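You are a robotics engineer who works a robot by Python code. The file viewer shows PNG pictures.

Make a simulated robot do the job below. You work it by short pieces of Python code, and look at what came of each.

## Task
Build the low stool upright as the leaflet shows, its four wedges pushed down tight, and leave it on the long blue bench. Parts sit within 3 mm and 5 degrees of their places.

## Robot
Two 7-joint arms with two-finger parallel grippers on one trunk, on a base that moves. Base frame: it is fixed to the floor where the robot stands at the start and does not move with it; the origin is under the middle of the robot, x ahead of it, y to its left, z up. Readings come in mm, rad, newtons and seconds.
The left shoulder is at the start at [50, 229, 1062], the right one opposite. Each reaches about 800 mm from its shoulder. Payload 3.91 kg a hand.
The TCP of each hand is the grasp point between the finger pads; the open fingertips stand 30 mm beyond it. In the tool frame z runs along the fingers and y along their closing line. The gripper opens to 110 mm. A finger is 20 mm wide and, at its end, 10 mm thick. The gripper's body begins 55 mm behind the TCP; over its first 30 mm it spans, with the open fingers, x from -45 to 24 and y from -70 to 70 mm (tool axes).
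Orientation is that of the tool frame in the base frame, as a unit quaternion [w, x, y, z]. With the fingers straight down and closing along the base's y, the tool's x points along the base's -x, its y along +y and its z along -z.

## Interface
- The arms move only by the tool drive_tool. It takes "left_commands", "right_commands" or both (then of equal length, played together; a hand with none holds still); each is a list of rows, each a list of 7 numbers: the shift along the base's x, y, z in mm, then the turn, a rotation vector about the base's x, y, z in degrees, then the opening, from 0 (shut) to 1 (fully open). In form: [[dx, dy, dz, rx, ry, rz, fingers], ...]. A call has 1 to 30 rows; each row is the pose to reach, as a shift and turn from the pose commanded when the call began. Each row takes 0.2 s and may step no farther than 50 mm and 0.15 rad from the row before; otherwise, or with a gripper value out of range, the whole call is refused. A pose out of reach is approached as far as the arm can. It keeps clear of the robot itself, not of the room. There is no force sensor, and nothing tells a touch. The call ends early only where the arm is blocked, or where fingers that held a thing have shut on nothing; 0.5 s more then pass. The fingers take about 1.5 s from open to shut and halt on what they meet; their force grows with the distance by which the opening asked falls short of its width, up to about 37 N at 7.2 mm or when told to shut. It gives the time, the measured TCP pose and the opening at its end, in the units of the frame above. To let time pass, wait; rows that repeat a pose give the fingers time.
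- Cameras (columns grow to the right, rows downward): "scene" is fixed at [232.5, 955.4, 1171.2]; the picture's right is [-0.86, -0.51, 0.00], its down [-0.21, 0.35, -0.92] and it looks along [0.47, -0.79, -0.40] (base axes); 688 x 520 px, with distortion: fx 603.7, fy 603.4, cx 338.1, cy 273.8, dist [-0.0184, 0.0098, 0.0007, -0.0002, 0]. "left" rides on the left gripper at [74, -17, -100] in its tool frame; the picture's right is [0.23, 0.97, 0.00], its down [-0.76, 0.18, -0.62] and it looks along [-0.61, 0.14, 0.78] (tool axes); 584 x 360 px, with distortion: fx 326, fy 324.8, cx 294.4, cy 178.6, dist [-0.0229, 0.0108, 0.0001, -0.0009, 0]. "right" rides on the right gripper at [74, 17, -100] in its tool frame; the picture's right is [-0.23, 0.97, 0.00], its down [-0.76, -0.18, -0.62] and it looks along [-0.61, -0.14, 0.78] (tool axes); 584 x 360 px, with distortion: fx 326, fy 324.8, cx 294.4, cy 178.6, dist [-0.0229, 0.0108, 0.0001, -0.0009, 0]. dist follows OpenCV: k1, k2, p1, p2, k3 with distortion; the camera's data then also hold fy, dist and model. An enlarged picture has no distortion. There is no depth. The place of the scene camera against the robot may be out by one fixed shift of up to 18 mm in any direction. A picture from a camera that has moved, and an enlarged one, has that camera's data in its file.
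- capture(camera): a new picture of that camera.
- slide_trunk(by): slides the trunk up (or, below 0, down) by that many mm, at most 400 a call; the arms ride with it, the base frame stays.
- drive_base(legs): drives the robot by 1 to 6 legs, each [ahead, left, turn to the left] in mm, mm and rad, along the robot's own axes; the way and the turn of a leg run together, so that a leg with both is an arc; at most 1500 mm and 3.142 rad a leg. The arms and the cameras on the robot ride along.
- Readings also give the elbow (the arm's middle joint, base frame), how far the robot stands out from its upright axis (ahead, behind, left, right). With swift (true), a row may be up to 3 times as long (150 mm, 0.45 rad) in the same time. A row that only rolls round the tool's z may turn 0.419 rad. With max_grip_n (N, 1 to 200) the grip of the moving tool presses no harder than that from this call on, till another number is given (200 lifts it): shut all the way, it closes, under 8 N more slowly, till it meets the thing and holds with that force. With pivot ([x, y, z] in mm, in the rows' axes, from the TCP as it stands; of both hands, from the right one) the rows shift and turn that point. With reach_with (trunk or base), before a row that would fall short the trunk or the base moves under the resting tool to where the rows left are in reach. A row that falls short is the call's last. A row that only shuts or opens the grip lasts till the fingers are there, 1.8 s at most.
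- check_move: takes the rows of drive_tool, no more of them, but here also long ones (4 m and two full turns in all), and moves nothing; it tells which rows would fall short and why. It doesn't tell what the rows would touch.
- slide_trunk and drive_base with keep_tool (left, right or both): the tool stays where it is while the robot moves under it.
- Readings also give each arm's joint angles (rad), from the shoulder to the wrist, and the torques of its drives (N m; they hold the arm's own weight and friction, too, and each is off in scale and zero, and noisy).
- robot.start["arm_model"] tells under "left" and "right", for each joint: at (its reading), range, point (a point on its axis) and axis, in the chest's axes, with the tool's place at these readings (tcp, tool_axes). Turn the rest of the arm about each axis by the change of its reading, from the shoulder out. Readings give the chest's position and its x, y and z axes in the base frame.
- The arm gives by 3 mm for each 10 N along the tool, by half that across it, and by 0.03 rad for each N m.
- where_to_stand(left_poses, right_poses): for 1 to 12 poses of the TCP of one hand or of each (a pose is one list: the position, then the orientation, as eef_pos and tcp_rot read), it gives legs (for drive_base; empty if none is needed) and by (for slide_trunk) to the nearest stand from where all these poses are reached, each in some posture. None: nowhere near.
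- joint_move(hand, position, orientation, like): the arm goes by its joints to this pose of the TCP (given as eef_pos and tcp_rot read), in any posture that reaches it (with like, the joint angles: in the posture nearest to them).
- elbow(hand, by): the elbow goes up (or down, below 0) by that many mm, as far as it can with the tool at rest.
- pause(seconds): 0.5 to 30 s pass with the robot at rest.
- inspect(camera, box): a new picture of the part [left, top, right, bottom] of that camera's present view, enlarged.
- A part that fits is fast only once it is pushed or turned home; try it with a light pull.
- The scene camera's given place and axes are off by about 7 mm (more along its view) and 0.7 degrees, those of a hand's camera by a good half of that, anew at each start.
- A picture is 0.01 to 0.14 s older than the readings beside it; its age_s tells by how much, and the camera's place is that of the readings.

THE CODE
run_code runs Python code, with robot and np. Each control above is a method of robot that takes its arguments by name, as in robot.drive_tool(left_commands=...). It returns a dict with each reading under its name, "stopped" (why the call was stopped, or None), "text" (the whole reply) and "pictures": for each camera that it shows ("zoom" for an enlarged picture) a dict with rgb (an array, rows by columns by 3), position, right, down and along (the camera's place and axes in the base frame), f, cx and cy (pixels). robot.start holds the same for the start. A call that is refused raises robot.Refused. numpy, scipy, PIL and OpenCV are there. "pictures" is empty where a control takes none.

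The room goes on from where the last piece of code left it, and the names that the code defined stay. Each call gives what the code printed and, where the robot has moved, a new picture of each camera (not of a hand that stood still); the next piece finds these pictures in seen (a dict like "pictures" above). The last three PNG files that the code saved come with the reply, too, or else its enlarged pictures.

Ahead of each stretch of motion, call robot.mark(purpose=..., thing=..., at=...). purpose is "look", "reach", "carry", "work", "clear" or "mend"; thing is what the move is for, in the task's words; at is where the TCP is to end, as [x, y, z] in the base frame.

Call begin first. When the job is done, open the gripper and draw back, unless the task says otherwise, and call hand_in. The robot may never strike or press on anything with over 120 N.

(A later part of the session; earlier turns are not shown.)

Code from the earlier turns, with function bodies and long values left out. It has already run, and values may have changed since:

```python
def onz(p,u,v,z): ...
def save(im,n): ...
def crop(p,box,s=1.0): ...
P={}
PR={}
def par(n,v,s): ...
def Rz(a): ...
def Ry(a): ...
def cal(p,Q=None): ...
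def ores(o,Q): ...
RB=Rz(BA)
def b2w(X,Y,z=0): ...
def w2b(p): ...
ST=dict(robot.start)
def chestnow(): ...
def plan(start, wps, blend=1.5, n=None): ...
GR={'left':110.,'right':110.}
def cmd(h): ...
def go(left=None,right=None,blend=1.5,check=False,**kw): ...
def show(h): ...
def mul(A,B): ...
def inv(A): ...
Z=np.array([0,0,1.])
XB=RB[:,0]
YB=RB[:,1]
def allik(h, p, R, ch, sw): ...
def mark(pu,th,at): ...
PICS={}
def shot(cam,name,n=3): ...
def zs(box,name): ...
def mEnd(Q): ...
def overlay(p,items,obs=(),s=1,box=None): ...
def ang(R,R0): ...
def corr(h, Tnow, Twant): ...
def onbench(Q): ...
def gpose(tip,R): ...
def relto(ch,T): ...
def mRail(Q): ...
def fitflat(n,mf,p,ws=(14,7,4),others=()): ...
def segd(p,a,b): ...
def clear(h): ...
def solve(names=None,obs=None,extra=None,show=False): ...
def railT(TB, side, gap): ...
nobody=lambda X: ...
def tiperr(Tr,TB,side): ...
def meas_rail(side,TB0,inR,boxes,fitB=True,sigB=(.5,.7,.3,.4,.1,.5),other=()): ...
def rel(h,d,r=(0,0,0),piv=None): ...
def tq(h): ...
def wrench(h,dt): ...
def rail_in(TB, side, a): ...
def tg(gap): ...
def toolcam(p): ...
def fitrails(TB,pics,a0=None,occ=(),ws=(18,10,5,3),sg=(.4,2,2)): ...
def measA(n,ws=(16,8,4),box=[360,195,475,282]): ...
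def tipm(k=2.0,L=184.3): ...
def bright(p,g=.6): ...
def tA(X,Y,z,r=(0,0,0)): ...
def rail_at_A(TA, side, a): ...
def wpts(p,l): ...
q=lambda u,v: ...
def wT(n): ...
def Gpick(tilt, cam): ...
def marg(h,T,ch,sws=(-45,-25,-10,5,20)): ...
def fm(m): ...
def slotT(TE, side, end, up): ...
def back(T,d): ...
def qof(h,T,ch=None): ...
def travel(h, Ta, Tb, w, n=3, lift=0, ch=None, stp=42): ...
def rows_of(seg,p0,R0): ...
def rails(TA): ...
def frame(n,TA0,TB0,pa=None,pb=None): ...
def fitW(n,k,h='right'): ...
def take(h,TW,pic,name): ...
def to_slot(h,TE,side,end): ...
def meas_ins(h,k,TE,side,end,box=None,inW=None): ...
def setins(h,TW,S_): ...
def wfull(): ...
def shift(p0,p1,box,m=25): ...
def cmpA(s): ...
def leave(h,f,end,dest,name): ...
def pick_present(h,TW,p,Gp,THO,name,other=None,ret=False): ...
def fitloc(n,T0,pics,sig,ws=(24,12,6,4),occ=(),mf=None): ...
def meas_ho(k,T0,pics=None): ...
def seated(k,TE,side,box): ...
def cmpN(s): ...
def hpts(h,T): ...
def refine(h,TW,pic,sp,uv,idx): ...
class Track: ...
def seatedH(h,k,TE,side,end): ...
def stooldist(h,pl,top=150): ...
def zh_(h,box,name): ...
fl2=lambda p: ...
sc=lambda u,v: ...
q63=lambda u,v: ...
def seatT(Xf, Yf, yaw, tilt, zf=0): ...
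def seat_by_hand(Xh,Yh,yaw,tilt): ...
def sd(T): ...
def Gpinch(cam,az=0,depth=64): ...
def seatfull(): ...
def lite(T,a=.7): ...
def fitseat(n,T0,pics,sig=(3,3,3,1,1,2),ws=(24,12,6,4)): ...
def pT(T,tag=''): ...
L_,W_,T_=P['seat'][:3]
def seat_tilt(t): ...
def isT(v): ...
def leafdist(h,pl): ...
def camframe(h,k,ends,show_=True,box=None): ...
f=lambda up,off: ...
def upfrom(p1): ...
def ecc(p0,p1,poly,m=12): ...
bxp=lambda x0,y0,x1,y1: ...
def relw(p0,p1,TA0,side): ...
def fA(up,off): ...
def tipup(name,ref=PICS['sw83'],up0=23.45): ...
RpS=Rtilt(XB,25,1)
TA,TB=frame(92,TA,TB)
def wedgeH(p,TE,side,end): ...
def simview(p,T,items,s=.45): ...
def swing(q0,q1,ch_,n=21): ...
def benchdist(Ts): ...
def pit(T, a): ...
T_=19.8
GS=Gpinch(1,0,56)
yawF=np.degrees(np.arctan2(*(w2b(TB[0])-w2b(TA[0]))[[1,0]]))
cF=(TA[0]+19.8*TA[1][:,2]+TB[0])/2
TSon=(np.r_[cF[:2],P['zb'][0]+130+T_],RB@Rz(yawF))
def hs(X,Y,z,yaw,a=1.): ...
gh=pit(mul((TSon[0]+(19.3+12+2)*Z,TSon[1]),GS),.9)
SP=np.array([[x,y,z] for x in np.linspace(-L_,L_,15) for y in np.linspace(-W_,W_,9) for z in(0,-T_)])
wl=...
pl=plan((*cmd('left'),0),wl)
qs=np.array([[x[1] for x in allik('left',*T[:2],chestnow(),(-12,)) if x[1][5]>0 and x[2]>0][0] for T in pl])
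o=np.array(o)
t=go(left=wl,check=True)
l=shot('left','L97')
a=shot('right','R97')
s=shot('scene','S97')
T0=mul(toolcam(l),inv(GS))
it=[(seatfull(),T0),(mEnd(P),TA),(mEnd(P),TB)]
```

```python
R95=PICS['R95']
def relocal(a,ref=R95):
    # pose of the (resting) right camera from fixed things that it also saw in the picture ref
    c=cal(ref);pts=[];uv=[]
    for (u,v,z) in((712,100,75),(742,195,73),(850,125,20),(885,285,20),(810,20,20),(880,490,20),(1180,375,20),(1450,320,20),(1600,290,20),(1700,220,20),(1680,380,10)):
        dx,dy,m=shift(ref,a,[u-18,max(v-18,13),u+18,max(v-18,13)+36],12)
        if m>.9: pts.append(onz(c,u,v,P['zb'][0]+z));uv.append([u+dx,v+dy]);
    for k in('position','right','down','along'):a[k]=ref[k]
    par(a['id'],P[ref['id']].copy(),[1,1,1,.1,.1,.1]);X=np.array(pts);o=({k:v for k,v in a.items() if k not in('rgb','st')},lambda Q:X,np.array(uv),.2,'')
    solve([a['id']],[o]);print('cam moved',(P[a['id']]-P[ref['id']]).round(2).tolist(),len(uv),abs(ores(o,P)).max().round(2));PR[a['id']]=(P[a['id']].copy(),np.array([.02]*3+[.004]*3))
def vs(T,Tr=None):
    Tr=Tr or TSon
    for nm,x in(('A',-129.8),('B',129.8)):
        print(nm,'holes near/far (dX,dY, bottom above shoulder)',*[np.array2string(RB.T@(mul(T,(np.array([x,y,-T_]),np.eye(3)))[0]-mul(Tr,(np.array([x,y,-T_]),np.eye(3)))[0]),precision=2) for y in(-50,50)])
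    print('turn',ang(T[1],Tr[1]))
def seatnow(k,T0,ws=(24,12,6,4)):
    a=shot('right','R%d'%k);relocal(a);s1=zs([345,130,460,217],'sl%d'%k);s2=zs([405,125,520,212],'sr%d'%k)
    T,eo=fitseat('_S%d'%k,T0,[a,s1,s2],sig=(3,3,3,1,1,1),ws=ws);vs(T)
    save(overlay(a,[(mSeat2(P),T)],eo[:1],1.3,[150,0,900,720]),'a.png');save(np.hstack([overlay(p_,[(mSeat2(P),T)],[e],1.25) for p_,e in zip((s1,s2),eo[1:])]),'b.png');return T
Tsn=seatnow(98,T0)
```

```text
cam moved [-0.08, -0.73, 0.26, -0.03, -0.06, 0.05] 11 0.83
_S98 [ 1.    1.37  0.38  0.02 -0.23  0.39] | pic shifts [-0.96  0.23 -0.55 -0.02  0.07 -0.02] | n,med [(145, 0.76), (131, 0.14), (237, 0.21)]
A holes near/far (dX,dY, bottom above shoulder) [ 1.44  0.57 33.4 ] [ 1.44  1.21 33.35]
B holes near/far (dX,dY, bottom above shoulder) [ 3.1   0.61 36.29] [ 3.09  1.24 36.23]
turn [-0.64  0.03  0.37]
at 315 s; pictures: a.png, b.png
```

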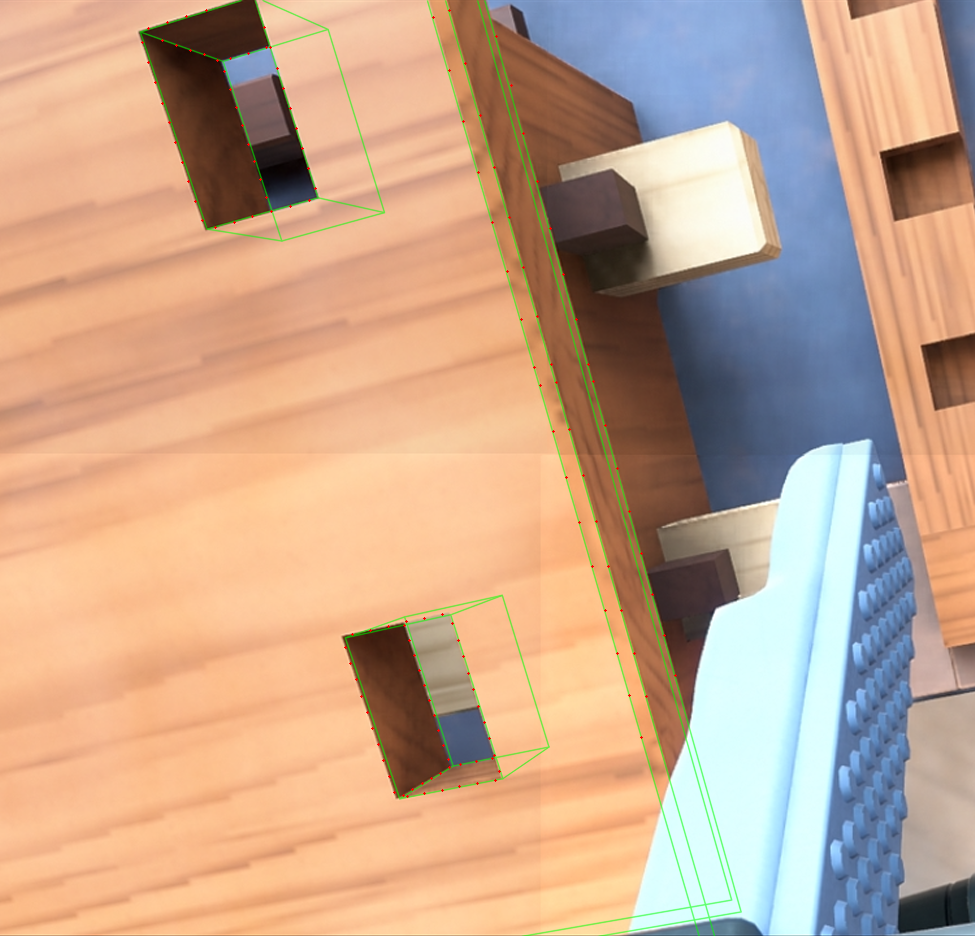

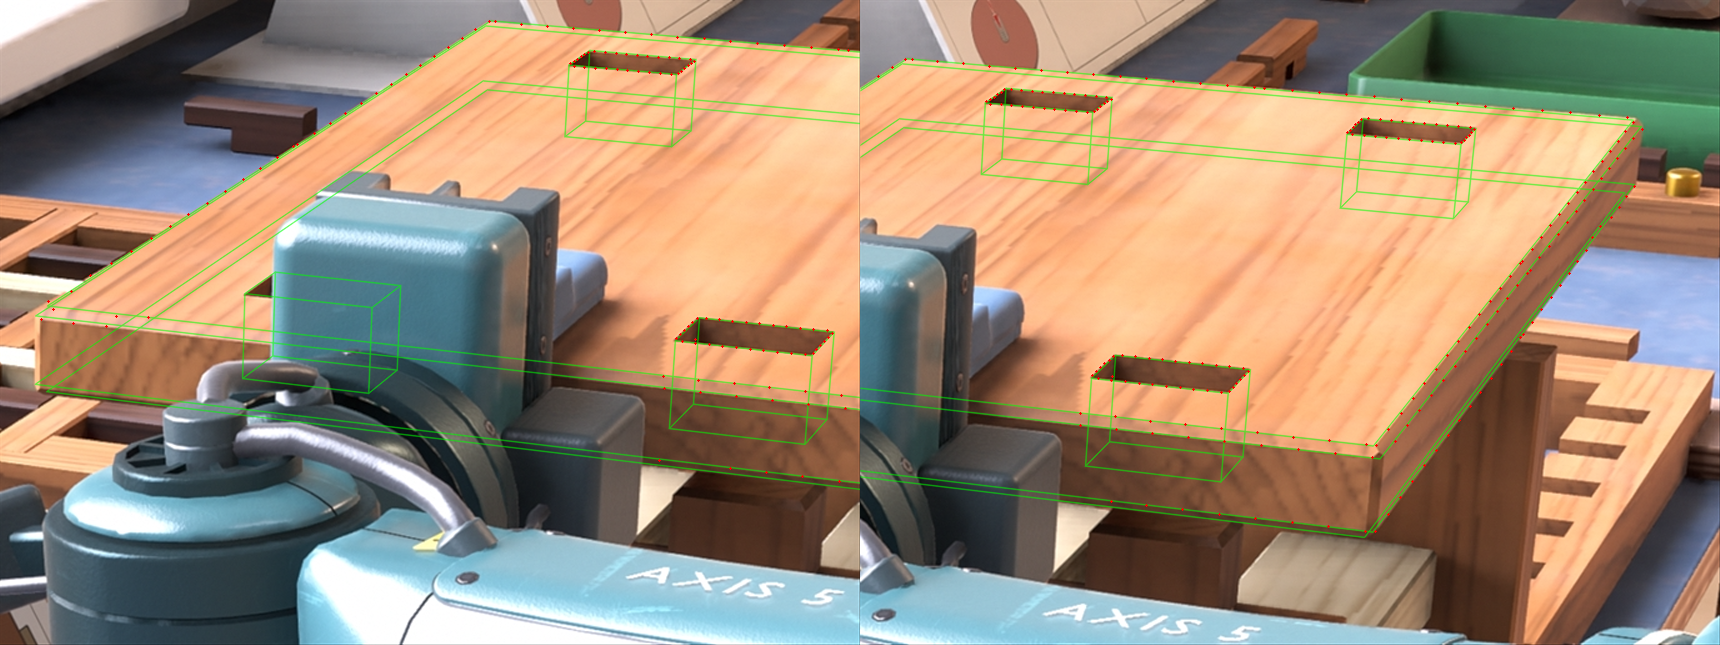

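```python
at=lambda h:(TSon[0]+h*Z,TSon[1])
go(left=[(*corr('left',Tsn,at(26)),0,4),(*corr('left',Tsn,at(21.5)),0,3)]);show('left')
Tsn=seatnow(99,at(21.5),ws=(12,6,4))
l=shot('left','L99');save(overlay(bright(l,.5),[(seatfull(),Tsn),(mEnd(P),TA),(mEnd(P),TB)],s=1.2,box=[300,0,1300,720]),'c.png')
```

```text
left tcp_b [611.4  -5.4 162.3] w 19.8 q [ 1.03  0.4  -1.08  0.94 -0.52  1.33 -0.1 ] elbow_b [320.4 239.2 203.2] chest z 1065.6
   err [ 0.3 -0.1  0.8] [ 0.11  0.2  -0.23]
cam moved [-0.33, -0.77, 0.38, -0.02, -0.02, 0.05] 11 1.31
_S99 [ 0.3   0.1   0.36 -0.04 -0.02 -0.12] | pic shifts [-1.21  0.19 -0.43 -0.01  0.1  -0.02] | n,med [(146, 0.82), (127, 0.07), (234, 0.21)]
A holes near/far (dX,dY, bottom above shoulder) [ 0.57  0.18 21.74] [ 0.57 -0.02 21.78]
B holes near/far (dX,dY, bottom above shoulder) [ 0.05  0.18 21.94] [ 0.05 -0.02 21.98]
turn [-0.04 -0.02 -0.12]
at 316 s; pictures: scene, left, a.png, b.png, c.png
```

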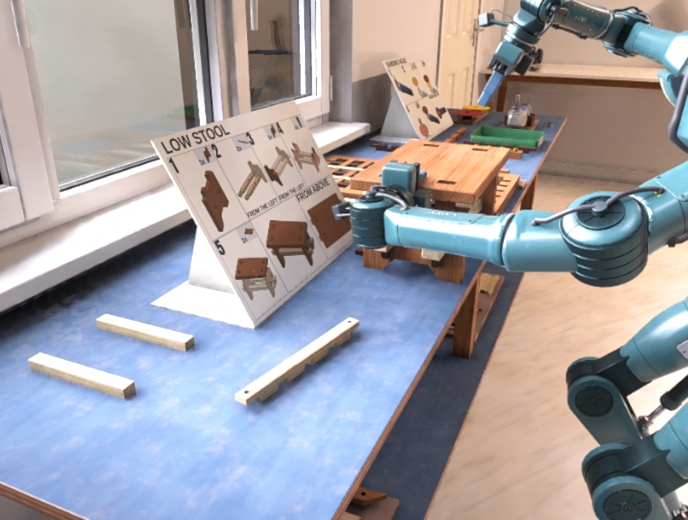

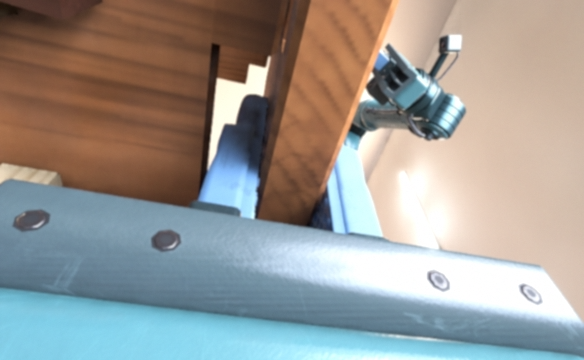

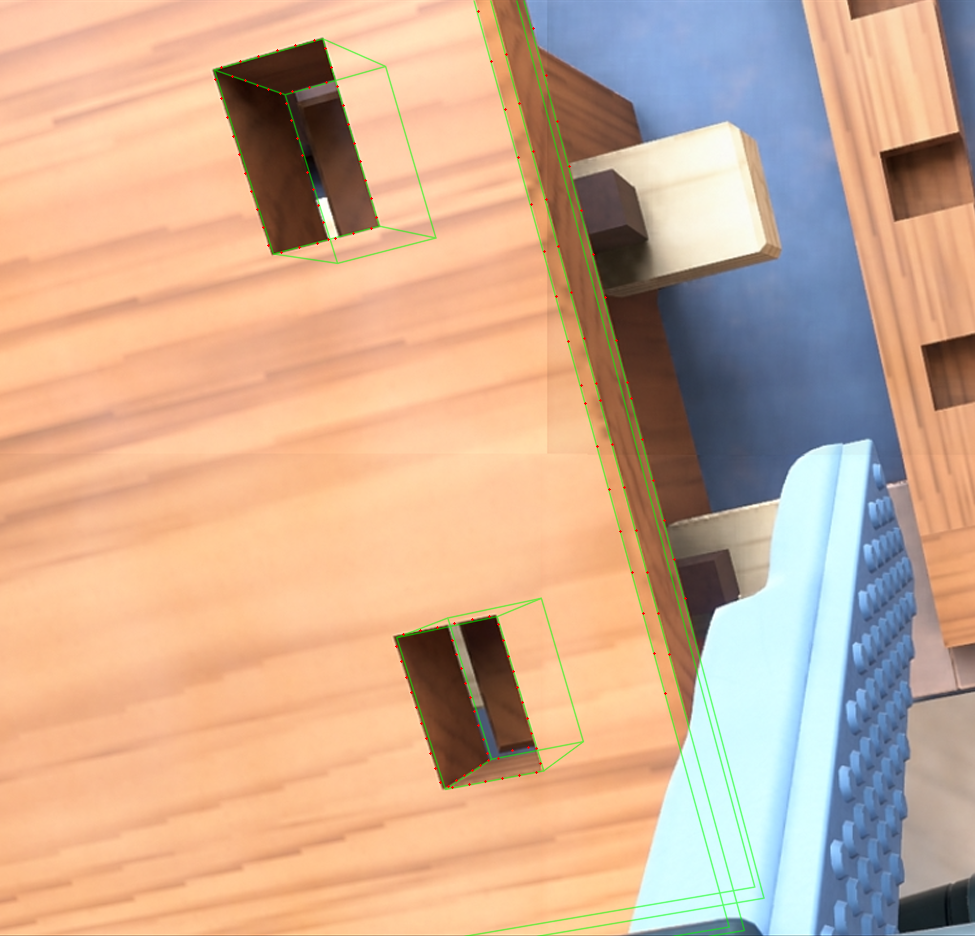

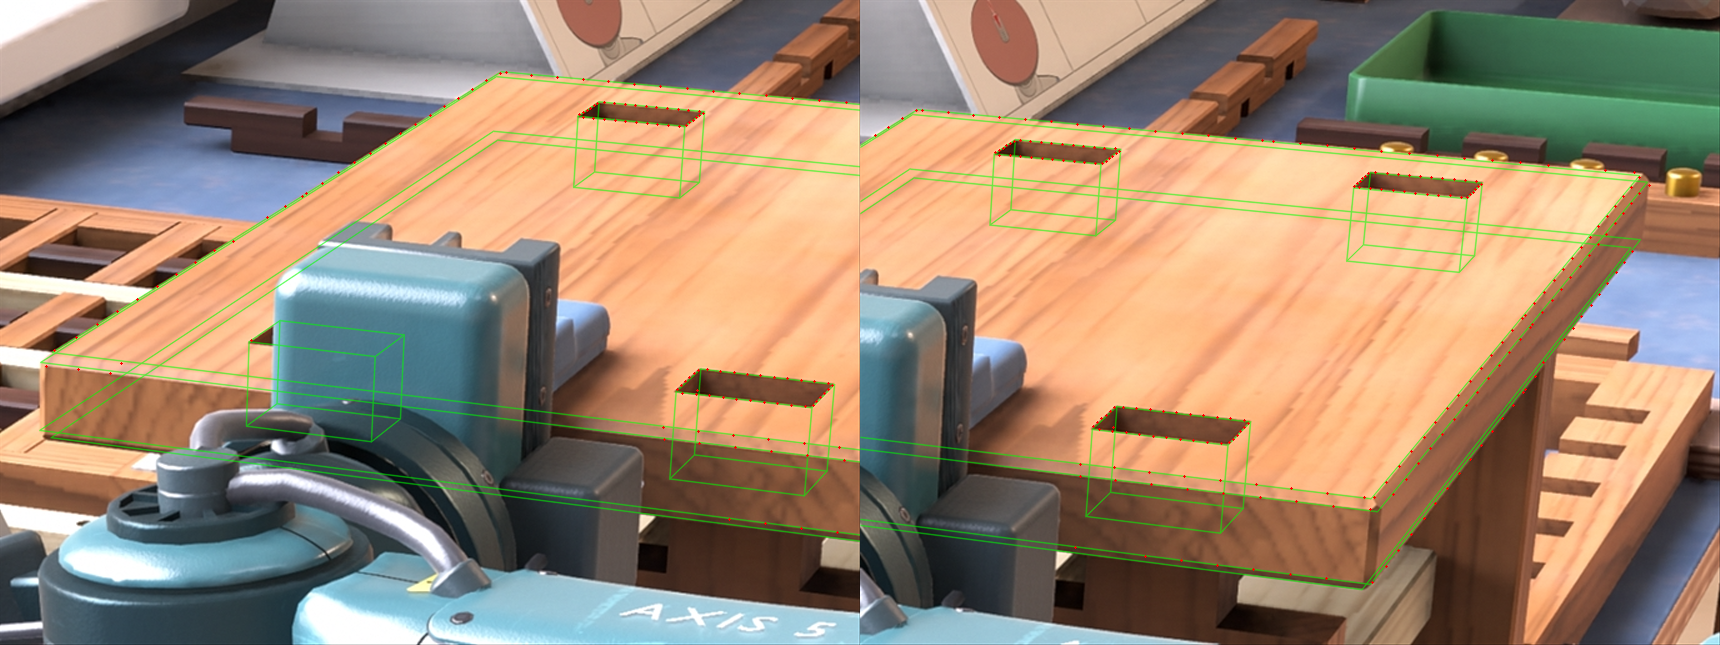

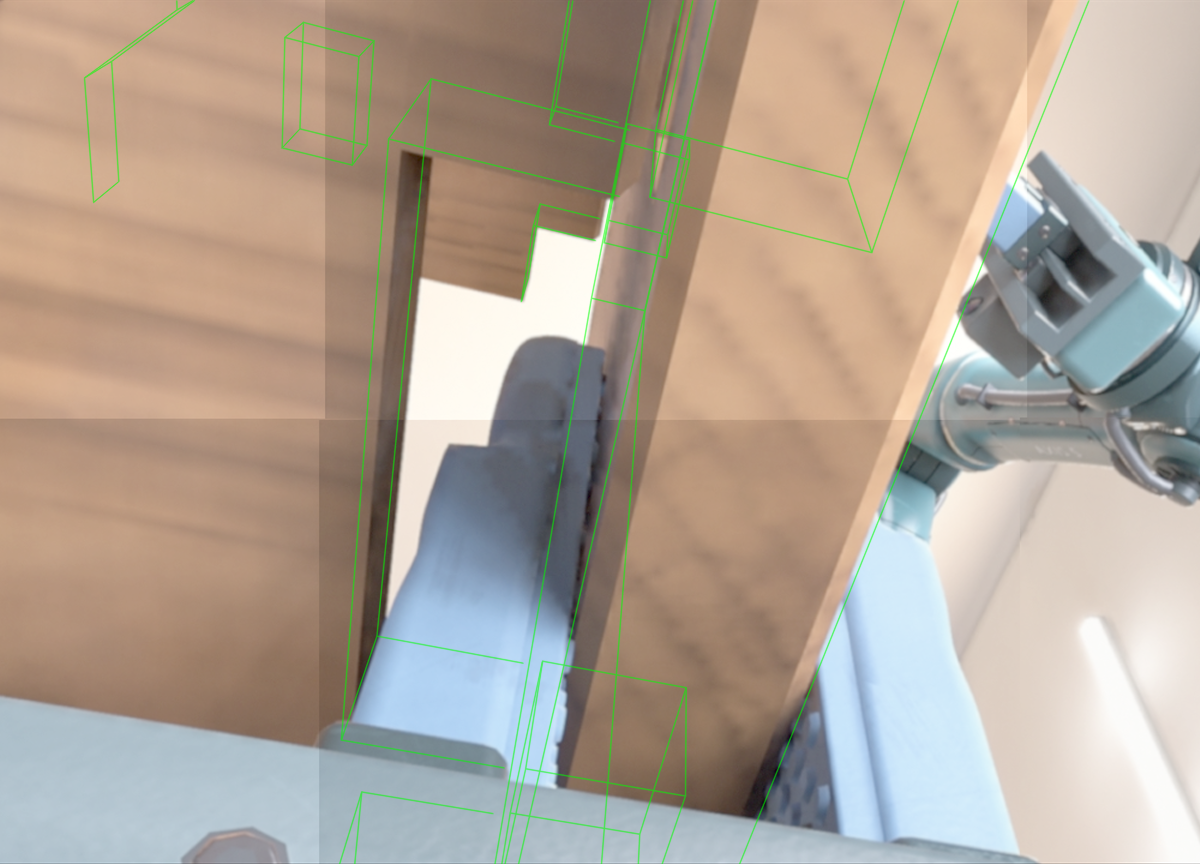

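```python
c0=cmd('left');Tref=Tsn;fS=lambda T:mul(mul(T,inv(Tref)),c0)
mark('work','seat',fS(at(11))[0]);tq0=np.array(ST['left_joint torques'])
go(left=[(*fS(at(19.5)),0,2),(*fS(at(11)),0,2.5)]);show('left');print(np.array(ST['left_joint torques'])-tq0)
Tsn=seatnow(100,at(11.5),ws=(24,12,6,4))
l=shot('left','L100');save(crop(bright(l,.5),[300,0,1300,720],1.2)['rgb'],'c.png')
```

```text
left tcp_b [612.4  -5.7 152.3] w 19.8 q [ 1.02  0.39 -1.08  0.92 -0.52  1.34 -0.12] elbow_b [319.8 237.7 199.5] chest z 1065.6
   err [ 1.9 -0.3  1.6] [ 0.07  0.26 -0.11]
[ 0.3 -0.9 -0.5  0.1 -0.1  0.2 -0. ]
cam moved [-0.34, -0.83, 0.36, -0.02, -0.02, 0.06] 11 1.33
_S100 [ 0.24  0.64 -0.69 -0.01  0.01 -0.06] | pic shifts [-1.22  0.13 -0.45 -0.02  0.1  -0.02] | n,med [(131, 0.54), (130, 0.14), (236, 0.21)]
A holes near/far (dX,dY, bottom above shoulder) [ 0.36  0.68 10.8 ] [ 0.36  0.59 10.78]
B holes near/far (dX,dY, bottom above shoulder) [ 0.11  0.68 10.84] [ 0.11  0.58 10.82]
turn [-0.01  0.01 -0.06]
at 318 s; pictures: scene, left, a.png, b.png, c.png
```

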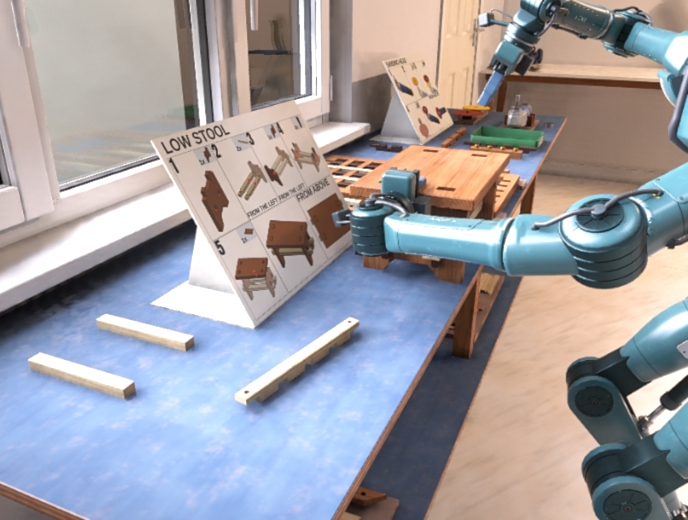

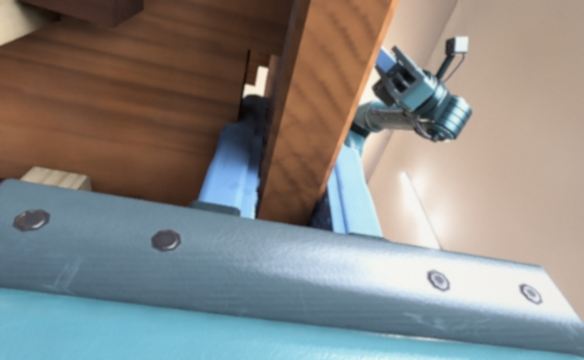

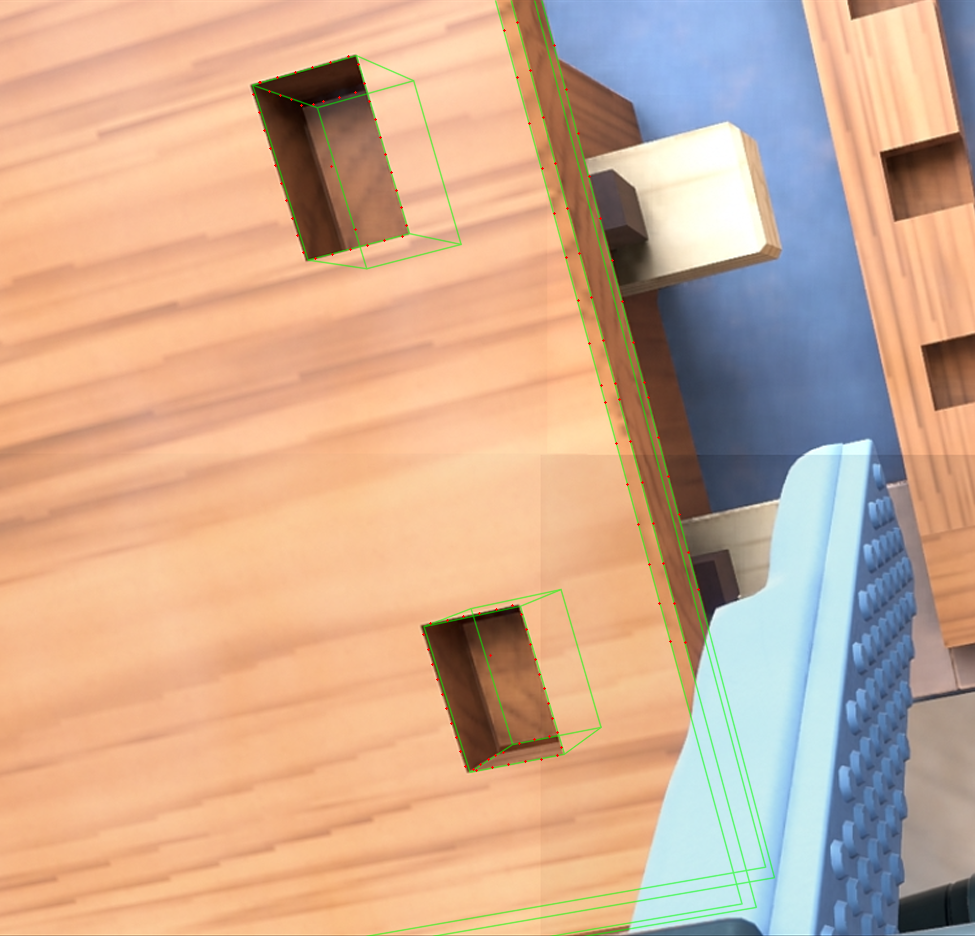

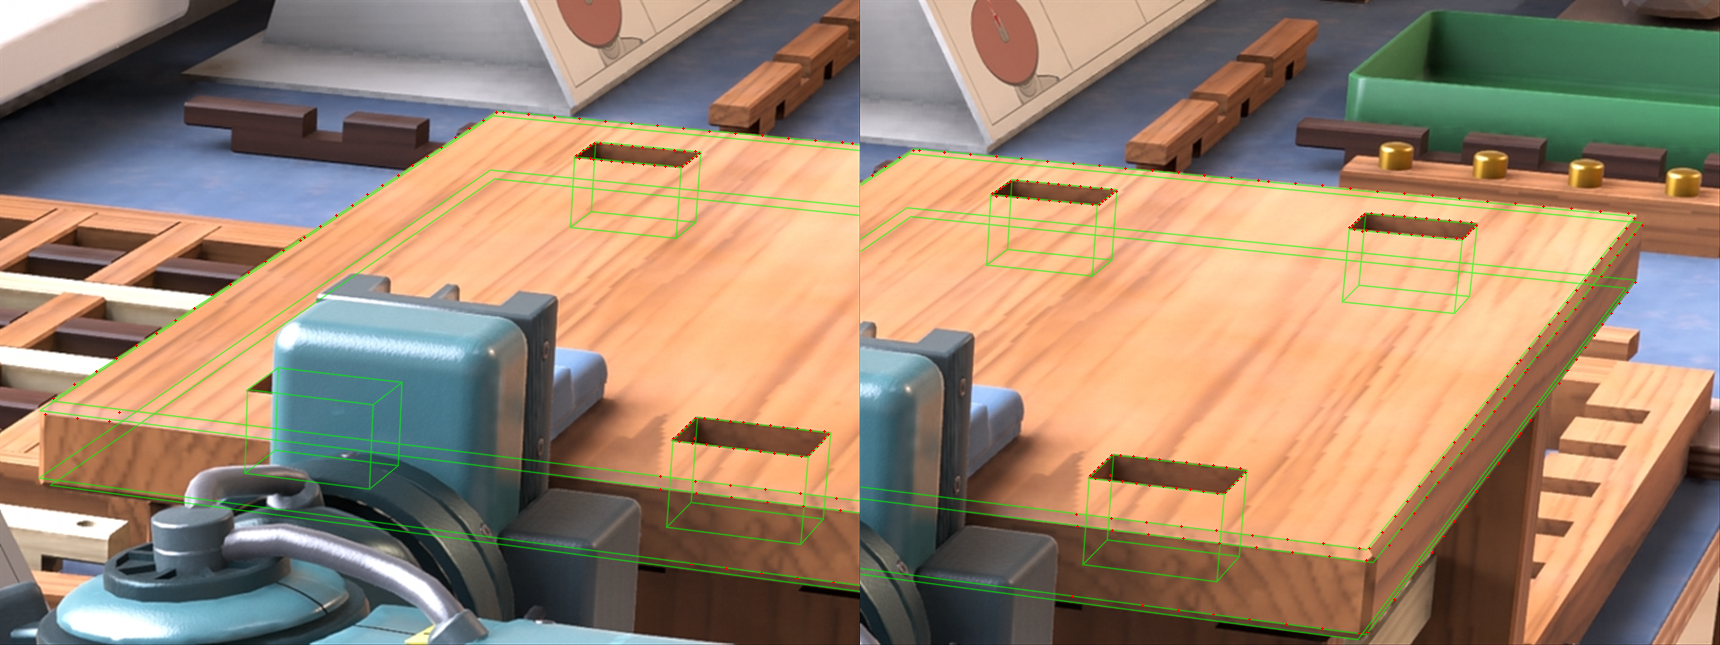

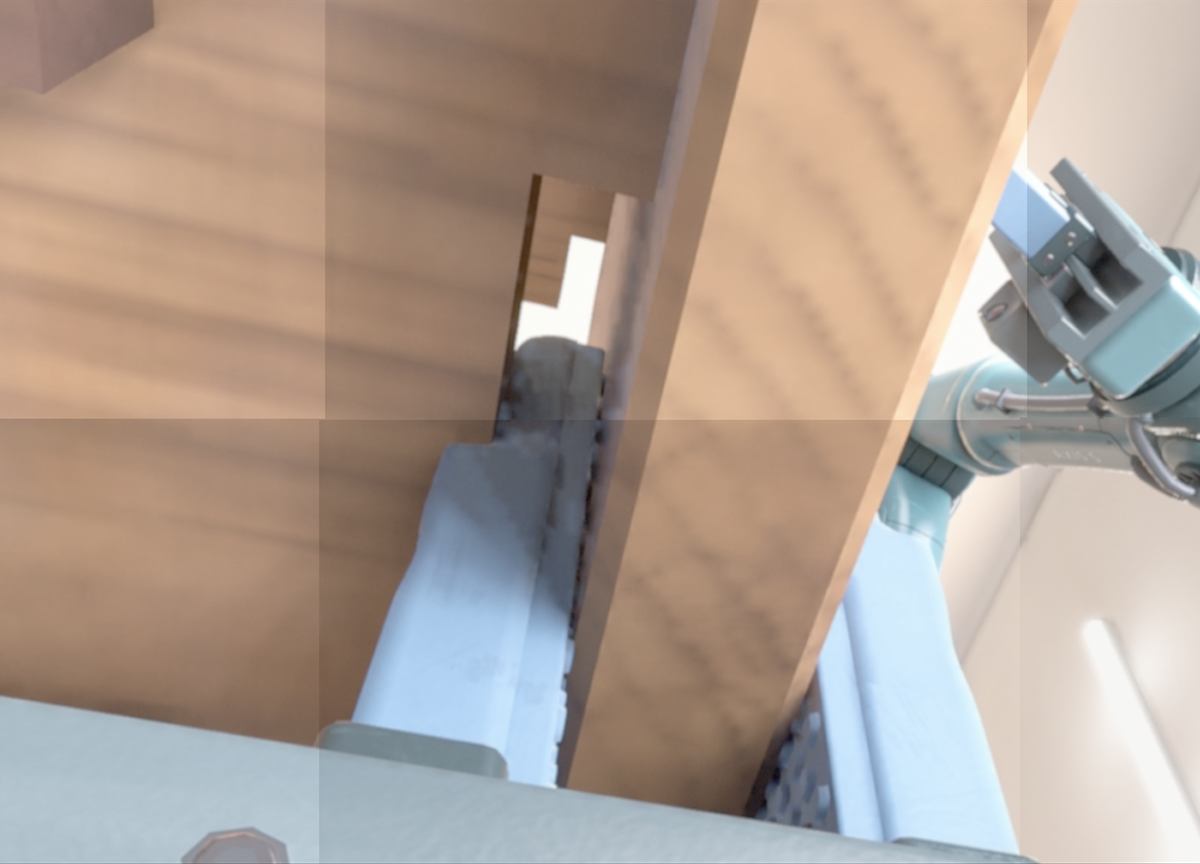

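```python
def tilted(h,a):
    T=at(h);pv=mul(T,(np.array([-L_+56,0,-T_+4]),np.eye(3)))[0];D=T[1]@Ry(a)@T[1].T;return pv+D@(T[0]-pv),D@T[1]
vs(tilted(11,2.45))
cB=TB[0]+9.9*TB[1][:,2];pB=lambda z:gpose(np.r_[cB[:2],P['zb'][0]+z]+3*XB,RpS)
wl=[(*fS(tilted(10.6,3.1)),0,2.2),(*fS(tilted(10.5,3.1)),0,.02)]
wr=[(pB(185)[0]-12*YB,RpS,14,28),(*pB(157),14,14),(*pB(149.8),14,2.5)]
t=go(left=wl,right=wr,check=True);assert t.startswith('every'),t
print(len(plan((*cmd('left'),0),wl)),len(plan((*cmd('right'),14),wr)))
mark('work','seat',pB(153)[0]);go(left=wl,right=wr);show('left');show('right')
def seatsc(k,T0,ws=(24,12,6,4)):
    s1=zs([345,135,460,222],'sl%d'%k);s2=zs([405,135,520,222],'sr%d'%k)
    T,eo=fitseat('_S%d'%k,T0,[s1,s2],sig=(1,.3,3,1,.5,.5),ws=ws);vs(T)
    save(np.hstack([overlay(p_,[(mSeat2(P),T)],[e],1.25) for p_,e in zip((s1,s2),eo)]),'b.png');return T
Tsn=seatsc(101,tilted(11,2.45))
l=shot('left','L101');save(crop(bright(l,.5),[300,0,1300,720],1.2)['rgb'],'c.png')
```

```text
A holes near/far (dX,dY, bottom above shoulder) [-0.    0.16 11.71] [-0.    0.16 11.71]
B holes near/far (dX,dY, bottom above shoulder) [-0.    0.39  0.61] [-0.    0.39  0.61]
turn [ 2.45  0.01 -0.  ]
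12 11
left tcp_b [611.6  -5.5 152.9] w 19.8 q [ 1.03  0.41 -1.1   0.95 -0.55  1.32 -0.1 ] elbow_b [317.5 241.3 203.2] chest z 1065.2
   err [1.1 0.2 1.1] [-0.12 -0.08 -0.11]
right tcp_b [ 604.7 -277.7  183.7] w 13.3 q [ 1.74  0.95 -1.74  2.05 -1.93  1.38  1.35] elbow_b [ 417.6 -561.   374.3] chest z 1065.2
   err [ 0.2 -0.5  6.7] [ 0.07 -0.57 -0.36]
_S101 [-0.64  0.28  0.44  0.26 -0.22 -0.01] | pic shifts | n,med [(117, 0.13), (230, 0.14)]
A holes near/far (dX,dY, bottom above shoulder) [-0.56  0.52 12.55] [-0.56  0.49 12.93]
B holes near/far (dX,dY, bottom above shoulder) [-0.58  0.81  0.28] [-0.58  0.78  0.66]
turn [ 2.71 -0.2  -0.01]
at 320 s; pictures: scene, right, b.png, c.png
```

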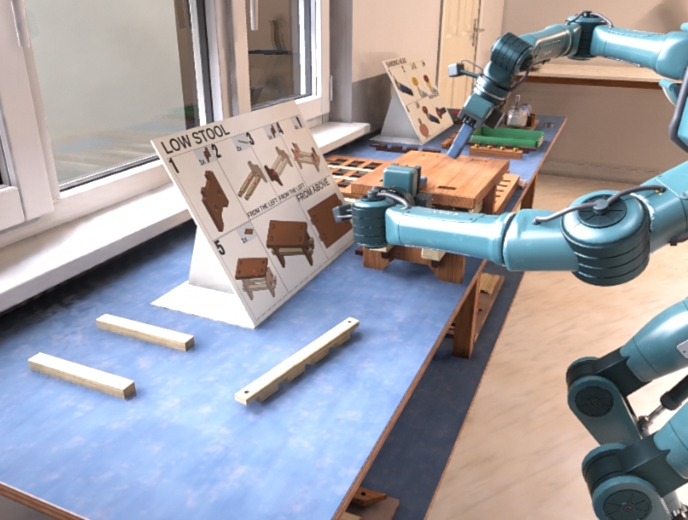

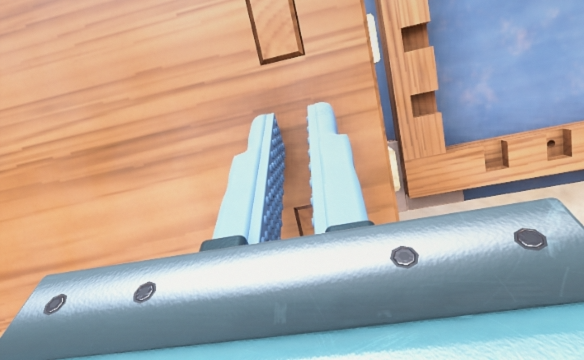

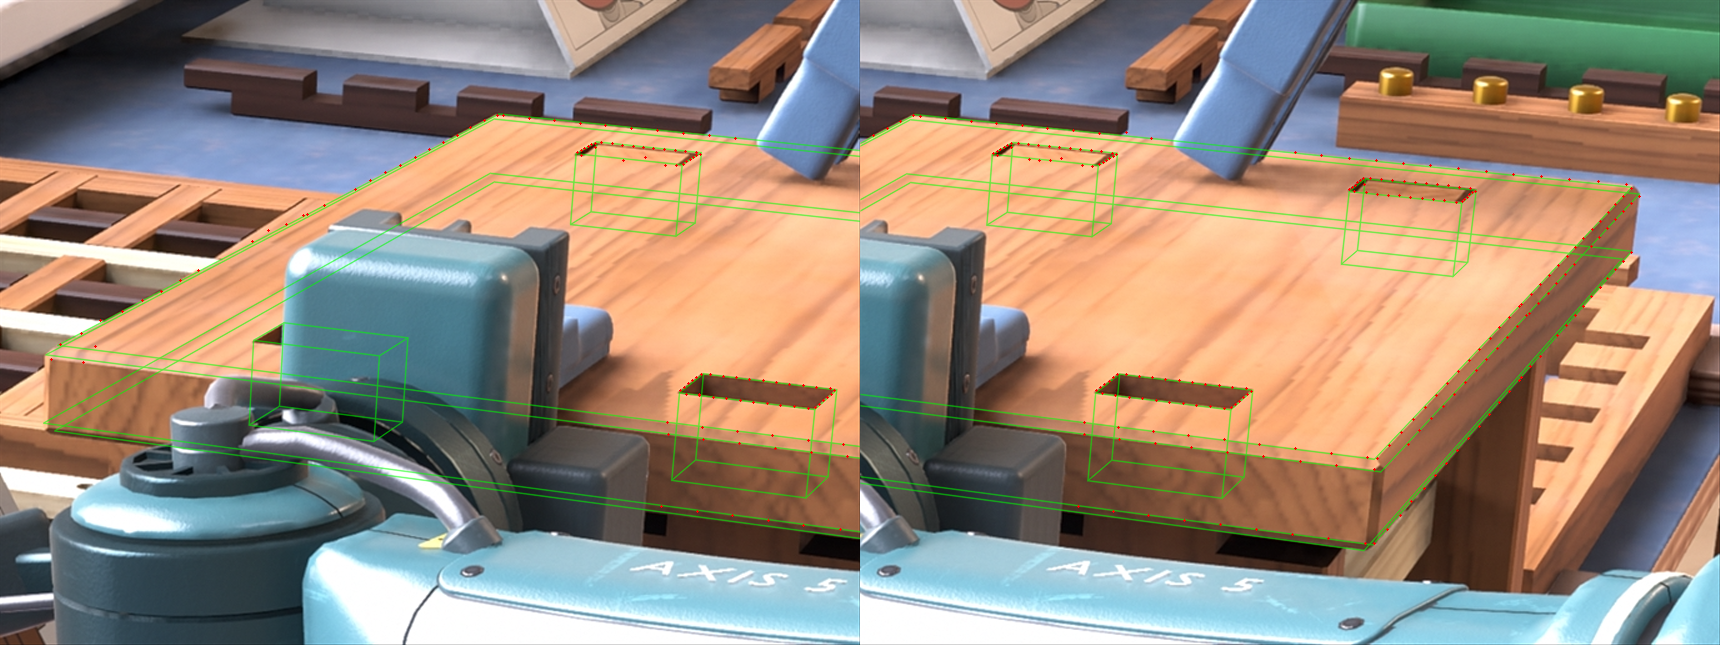

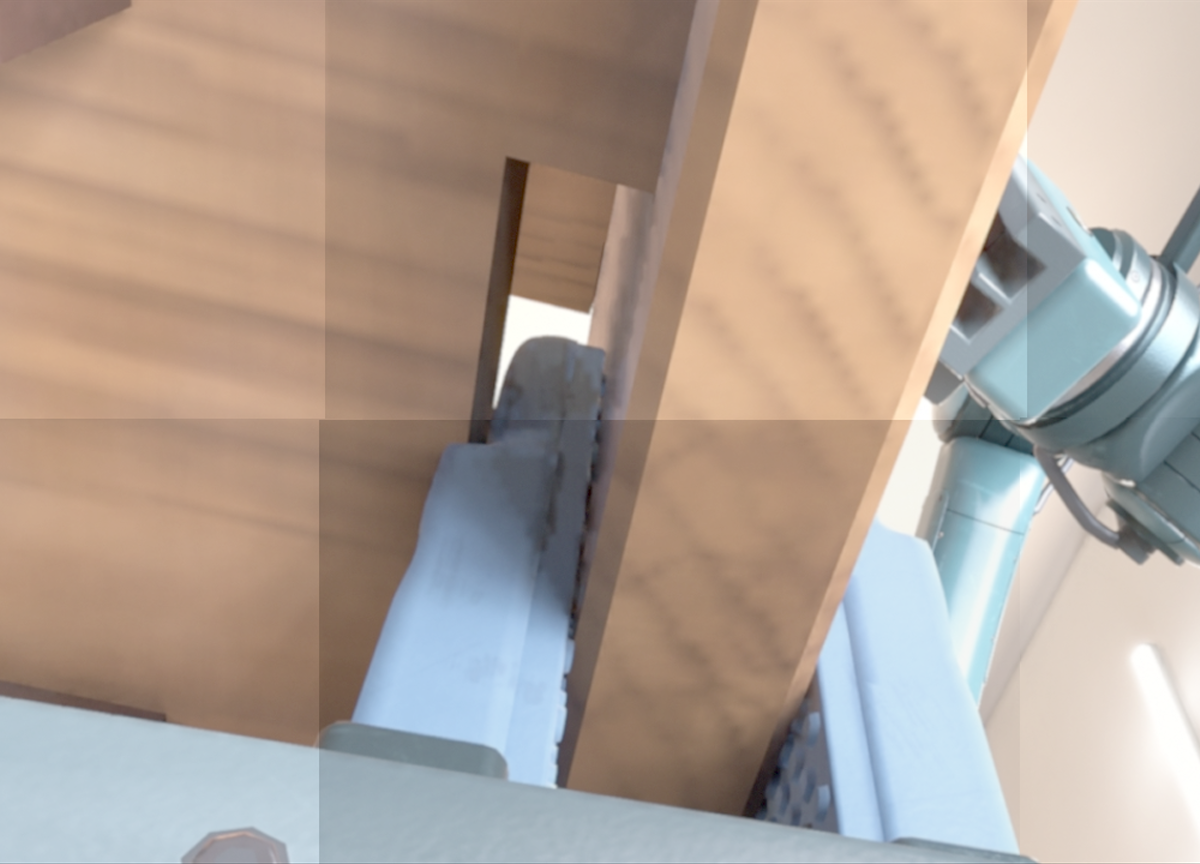

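```python
c1=cmd('left');o1=(c1[0]+1.6*Z,c1[1]);ax=-TSon[1][:,0]
lv=fS(at(0));lv=pit(lv,-.45);lv=(lv[0]+33*ax-1.2*Z,lv[1]);pT(lv);print(ang(lv[1],mul(TSon,GS)[1]))
o2=(o1[0]+33*ax+.5*Z,o1[1])
t=go(left=[(*o1,26),(*o2,26),(*lv,26)],check=True);assert t.startswith('every'),t
mark('work','seat',lv[0])
GR['left']=26
go(left=[(*o1,26,.6),(*o2,26,8),(*lv,26,3.5)],blend=1);show('left');show('right')
Tsn=seatsc(102,at(1))
l=shot('left','L102');save(crop(bright(l,.5),[300,0,1300,720],1.2)['rgb'],'c.png')
```

```text
[610.3  27.6 138.5] axes(bench) x [1. 0. 0.] y [-0. -0.  1.] z [ 0. -1. -0.]
[ 0.23 -0.01 -0.25]
left tcp_b [609.9  27.4 137.7] w 25.8 q [ 1.02  0.4  -1.07  0.82 -0.52  1.44 -0.17] elbow_b [317.7 238.6 198.6] chest z 1065.1
   err [-0.4 -0.3 -0.8] [0.11 0.23 0.06]
right tcp_b [ 605.2 -277.8  182.1] w 13.6 q [ 1.74  0.95 -1.74  2.05 -1.94  1.38  1.35] elbow_b [ 422.2 -559.   374.8] chest z 1065.1
   err [ 0.7 -0.6  5.1] [ 0.12 -0.82 -0.1 ]
_S102 [-0.56  0.46 -1.05 -0.01 -0.19 -0.02] | pic shifts | n,med [(134, 0.21), (232, 0.21)]
A holes near/far (dX,dY, bottom above shoulder) [-0.45  0.47 -0.25] [-0.45  0.43  0.08]
B holes near/far (dX,dY, bottom above shoulder) [-0.55  0.47 -0.19] [-0.55  0.43  0.14]
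turn [-0.01 -0.19 -0.02]
at 324 s; pictures: scene, left, b.png, c.png
```

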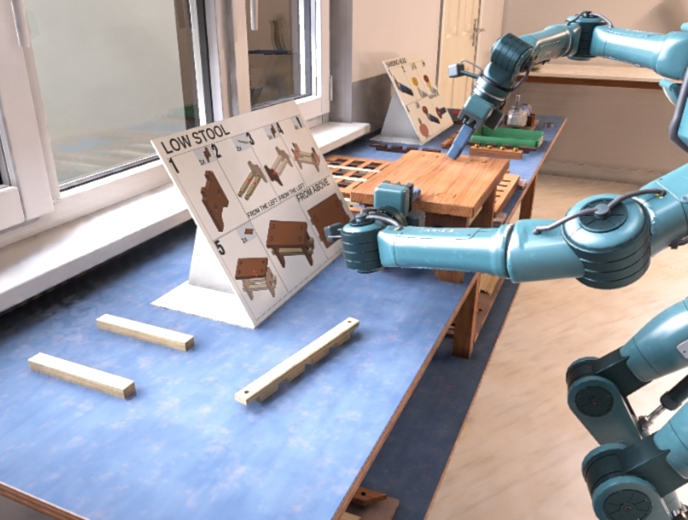

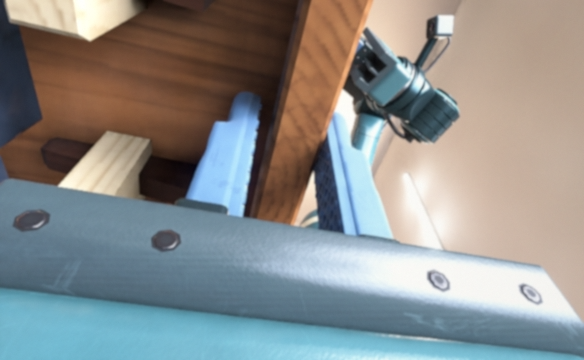

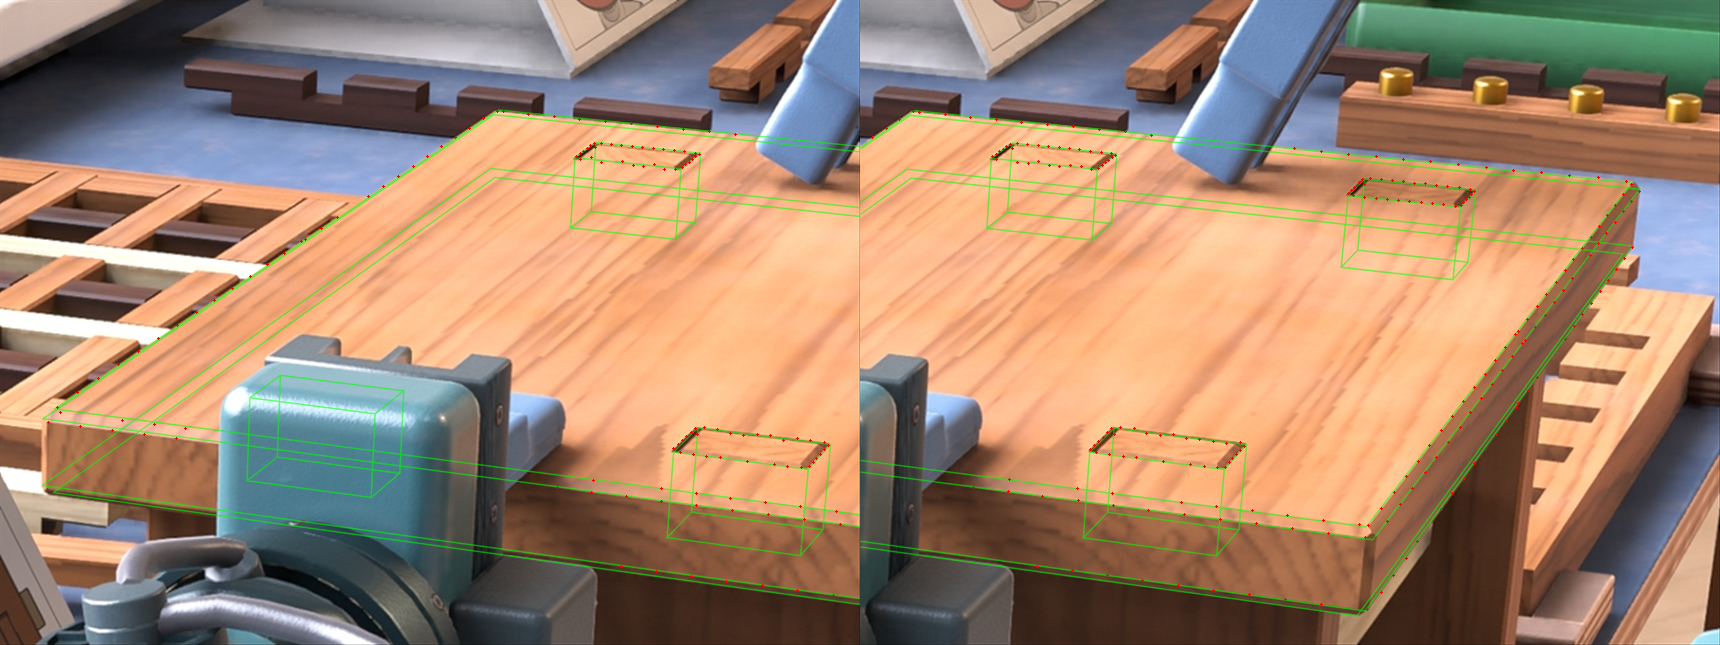

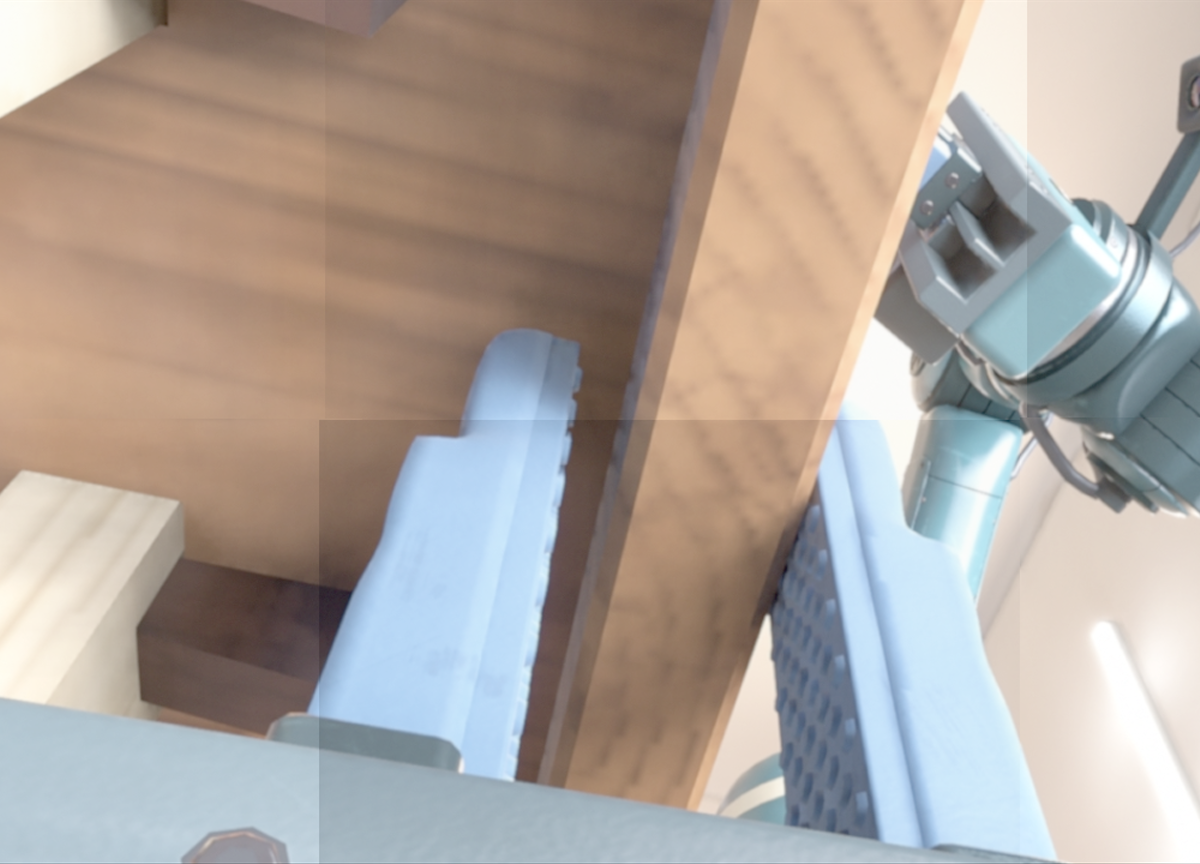

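```python
mark('work','seat',lv[0]-5.5*Z)
bx_=[400,175,515,262];p0=zs(bx_,'p0')
go(left=[(lv[0]-6*Z,lv[1],26,2.5)],blend=1);show('left');p1=zs(bx_,'p1')
go(left=[(lv[0]+7*Z,lv[1],26,3.5)],blend=1);show('left');p2=zs(bx_,'p2')
l2=shot('left','L103')
save(np.hstack([p0['rgb'],p2['rgb']]),'a.png');save(np.hstack([crop(bright(x,.5),[300,0,1100,720],1)['rgb'] for x in(l,l2)]),'c.png')
for p_ in(p1,p2): print('seat',ecc(p0,p_,bxp(380,130,470,215)).round(2).tolist(),'hole',ecc(p0,p_,bxp(200,85,350,135)).round(2).tolist(),'end A',ecc(p0,p_,bxp(200,250,400,300)).round(2).tolist())
```

```text
left tcp_b [611.1  27.4 137.9] w 27.0 q [ 1.01  0.39 -1.07  0.81 -0.52  1.44 -0.18] elbow_b [316.9 241.9 199.2] chest z 1064.9
   err [ 0.8 -0.2  5.4] [-0.15  0.   -0.19]
left tcp_b [611.1  27.5 143.8] w 26.3 q [ 1.02  0.41 -1.07  0.84 -0.53  1.43 -0.15] elbow_b [315.7 246.3 199.5] chest z 1064.7
   err [ 0.8 -0.1 -1.7] [ 0.27  0.3  -0.02]
seat [0.0, 0.06, 1.0] hole [0.0, 0.06, 1.0] end A [-0.06, 0.25, 0.99]
seat [-0.06, 0.0, 1.0] hole [0.0, 0.0, 1.0] end A [2.0, -8.06, 0.61]
at 326 s; pictures: scene, left, a.png, c.png
```

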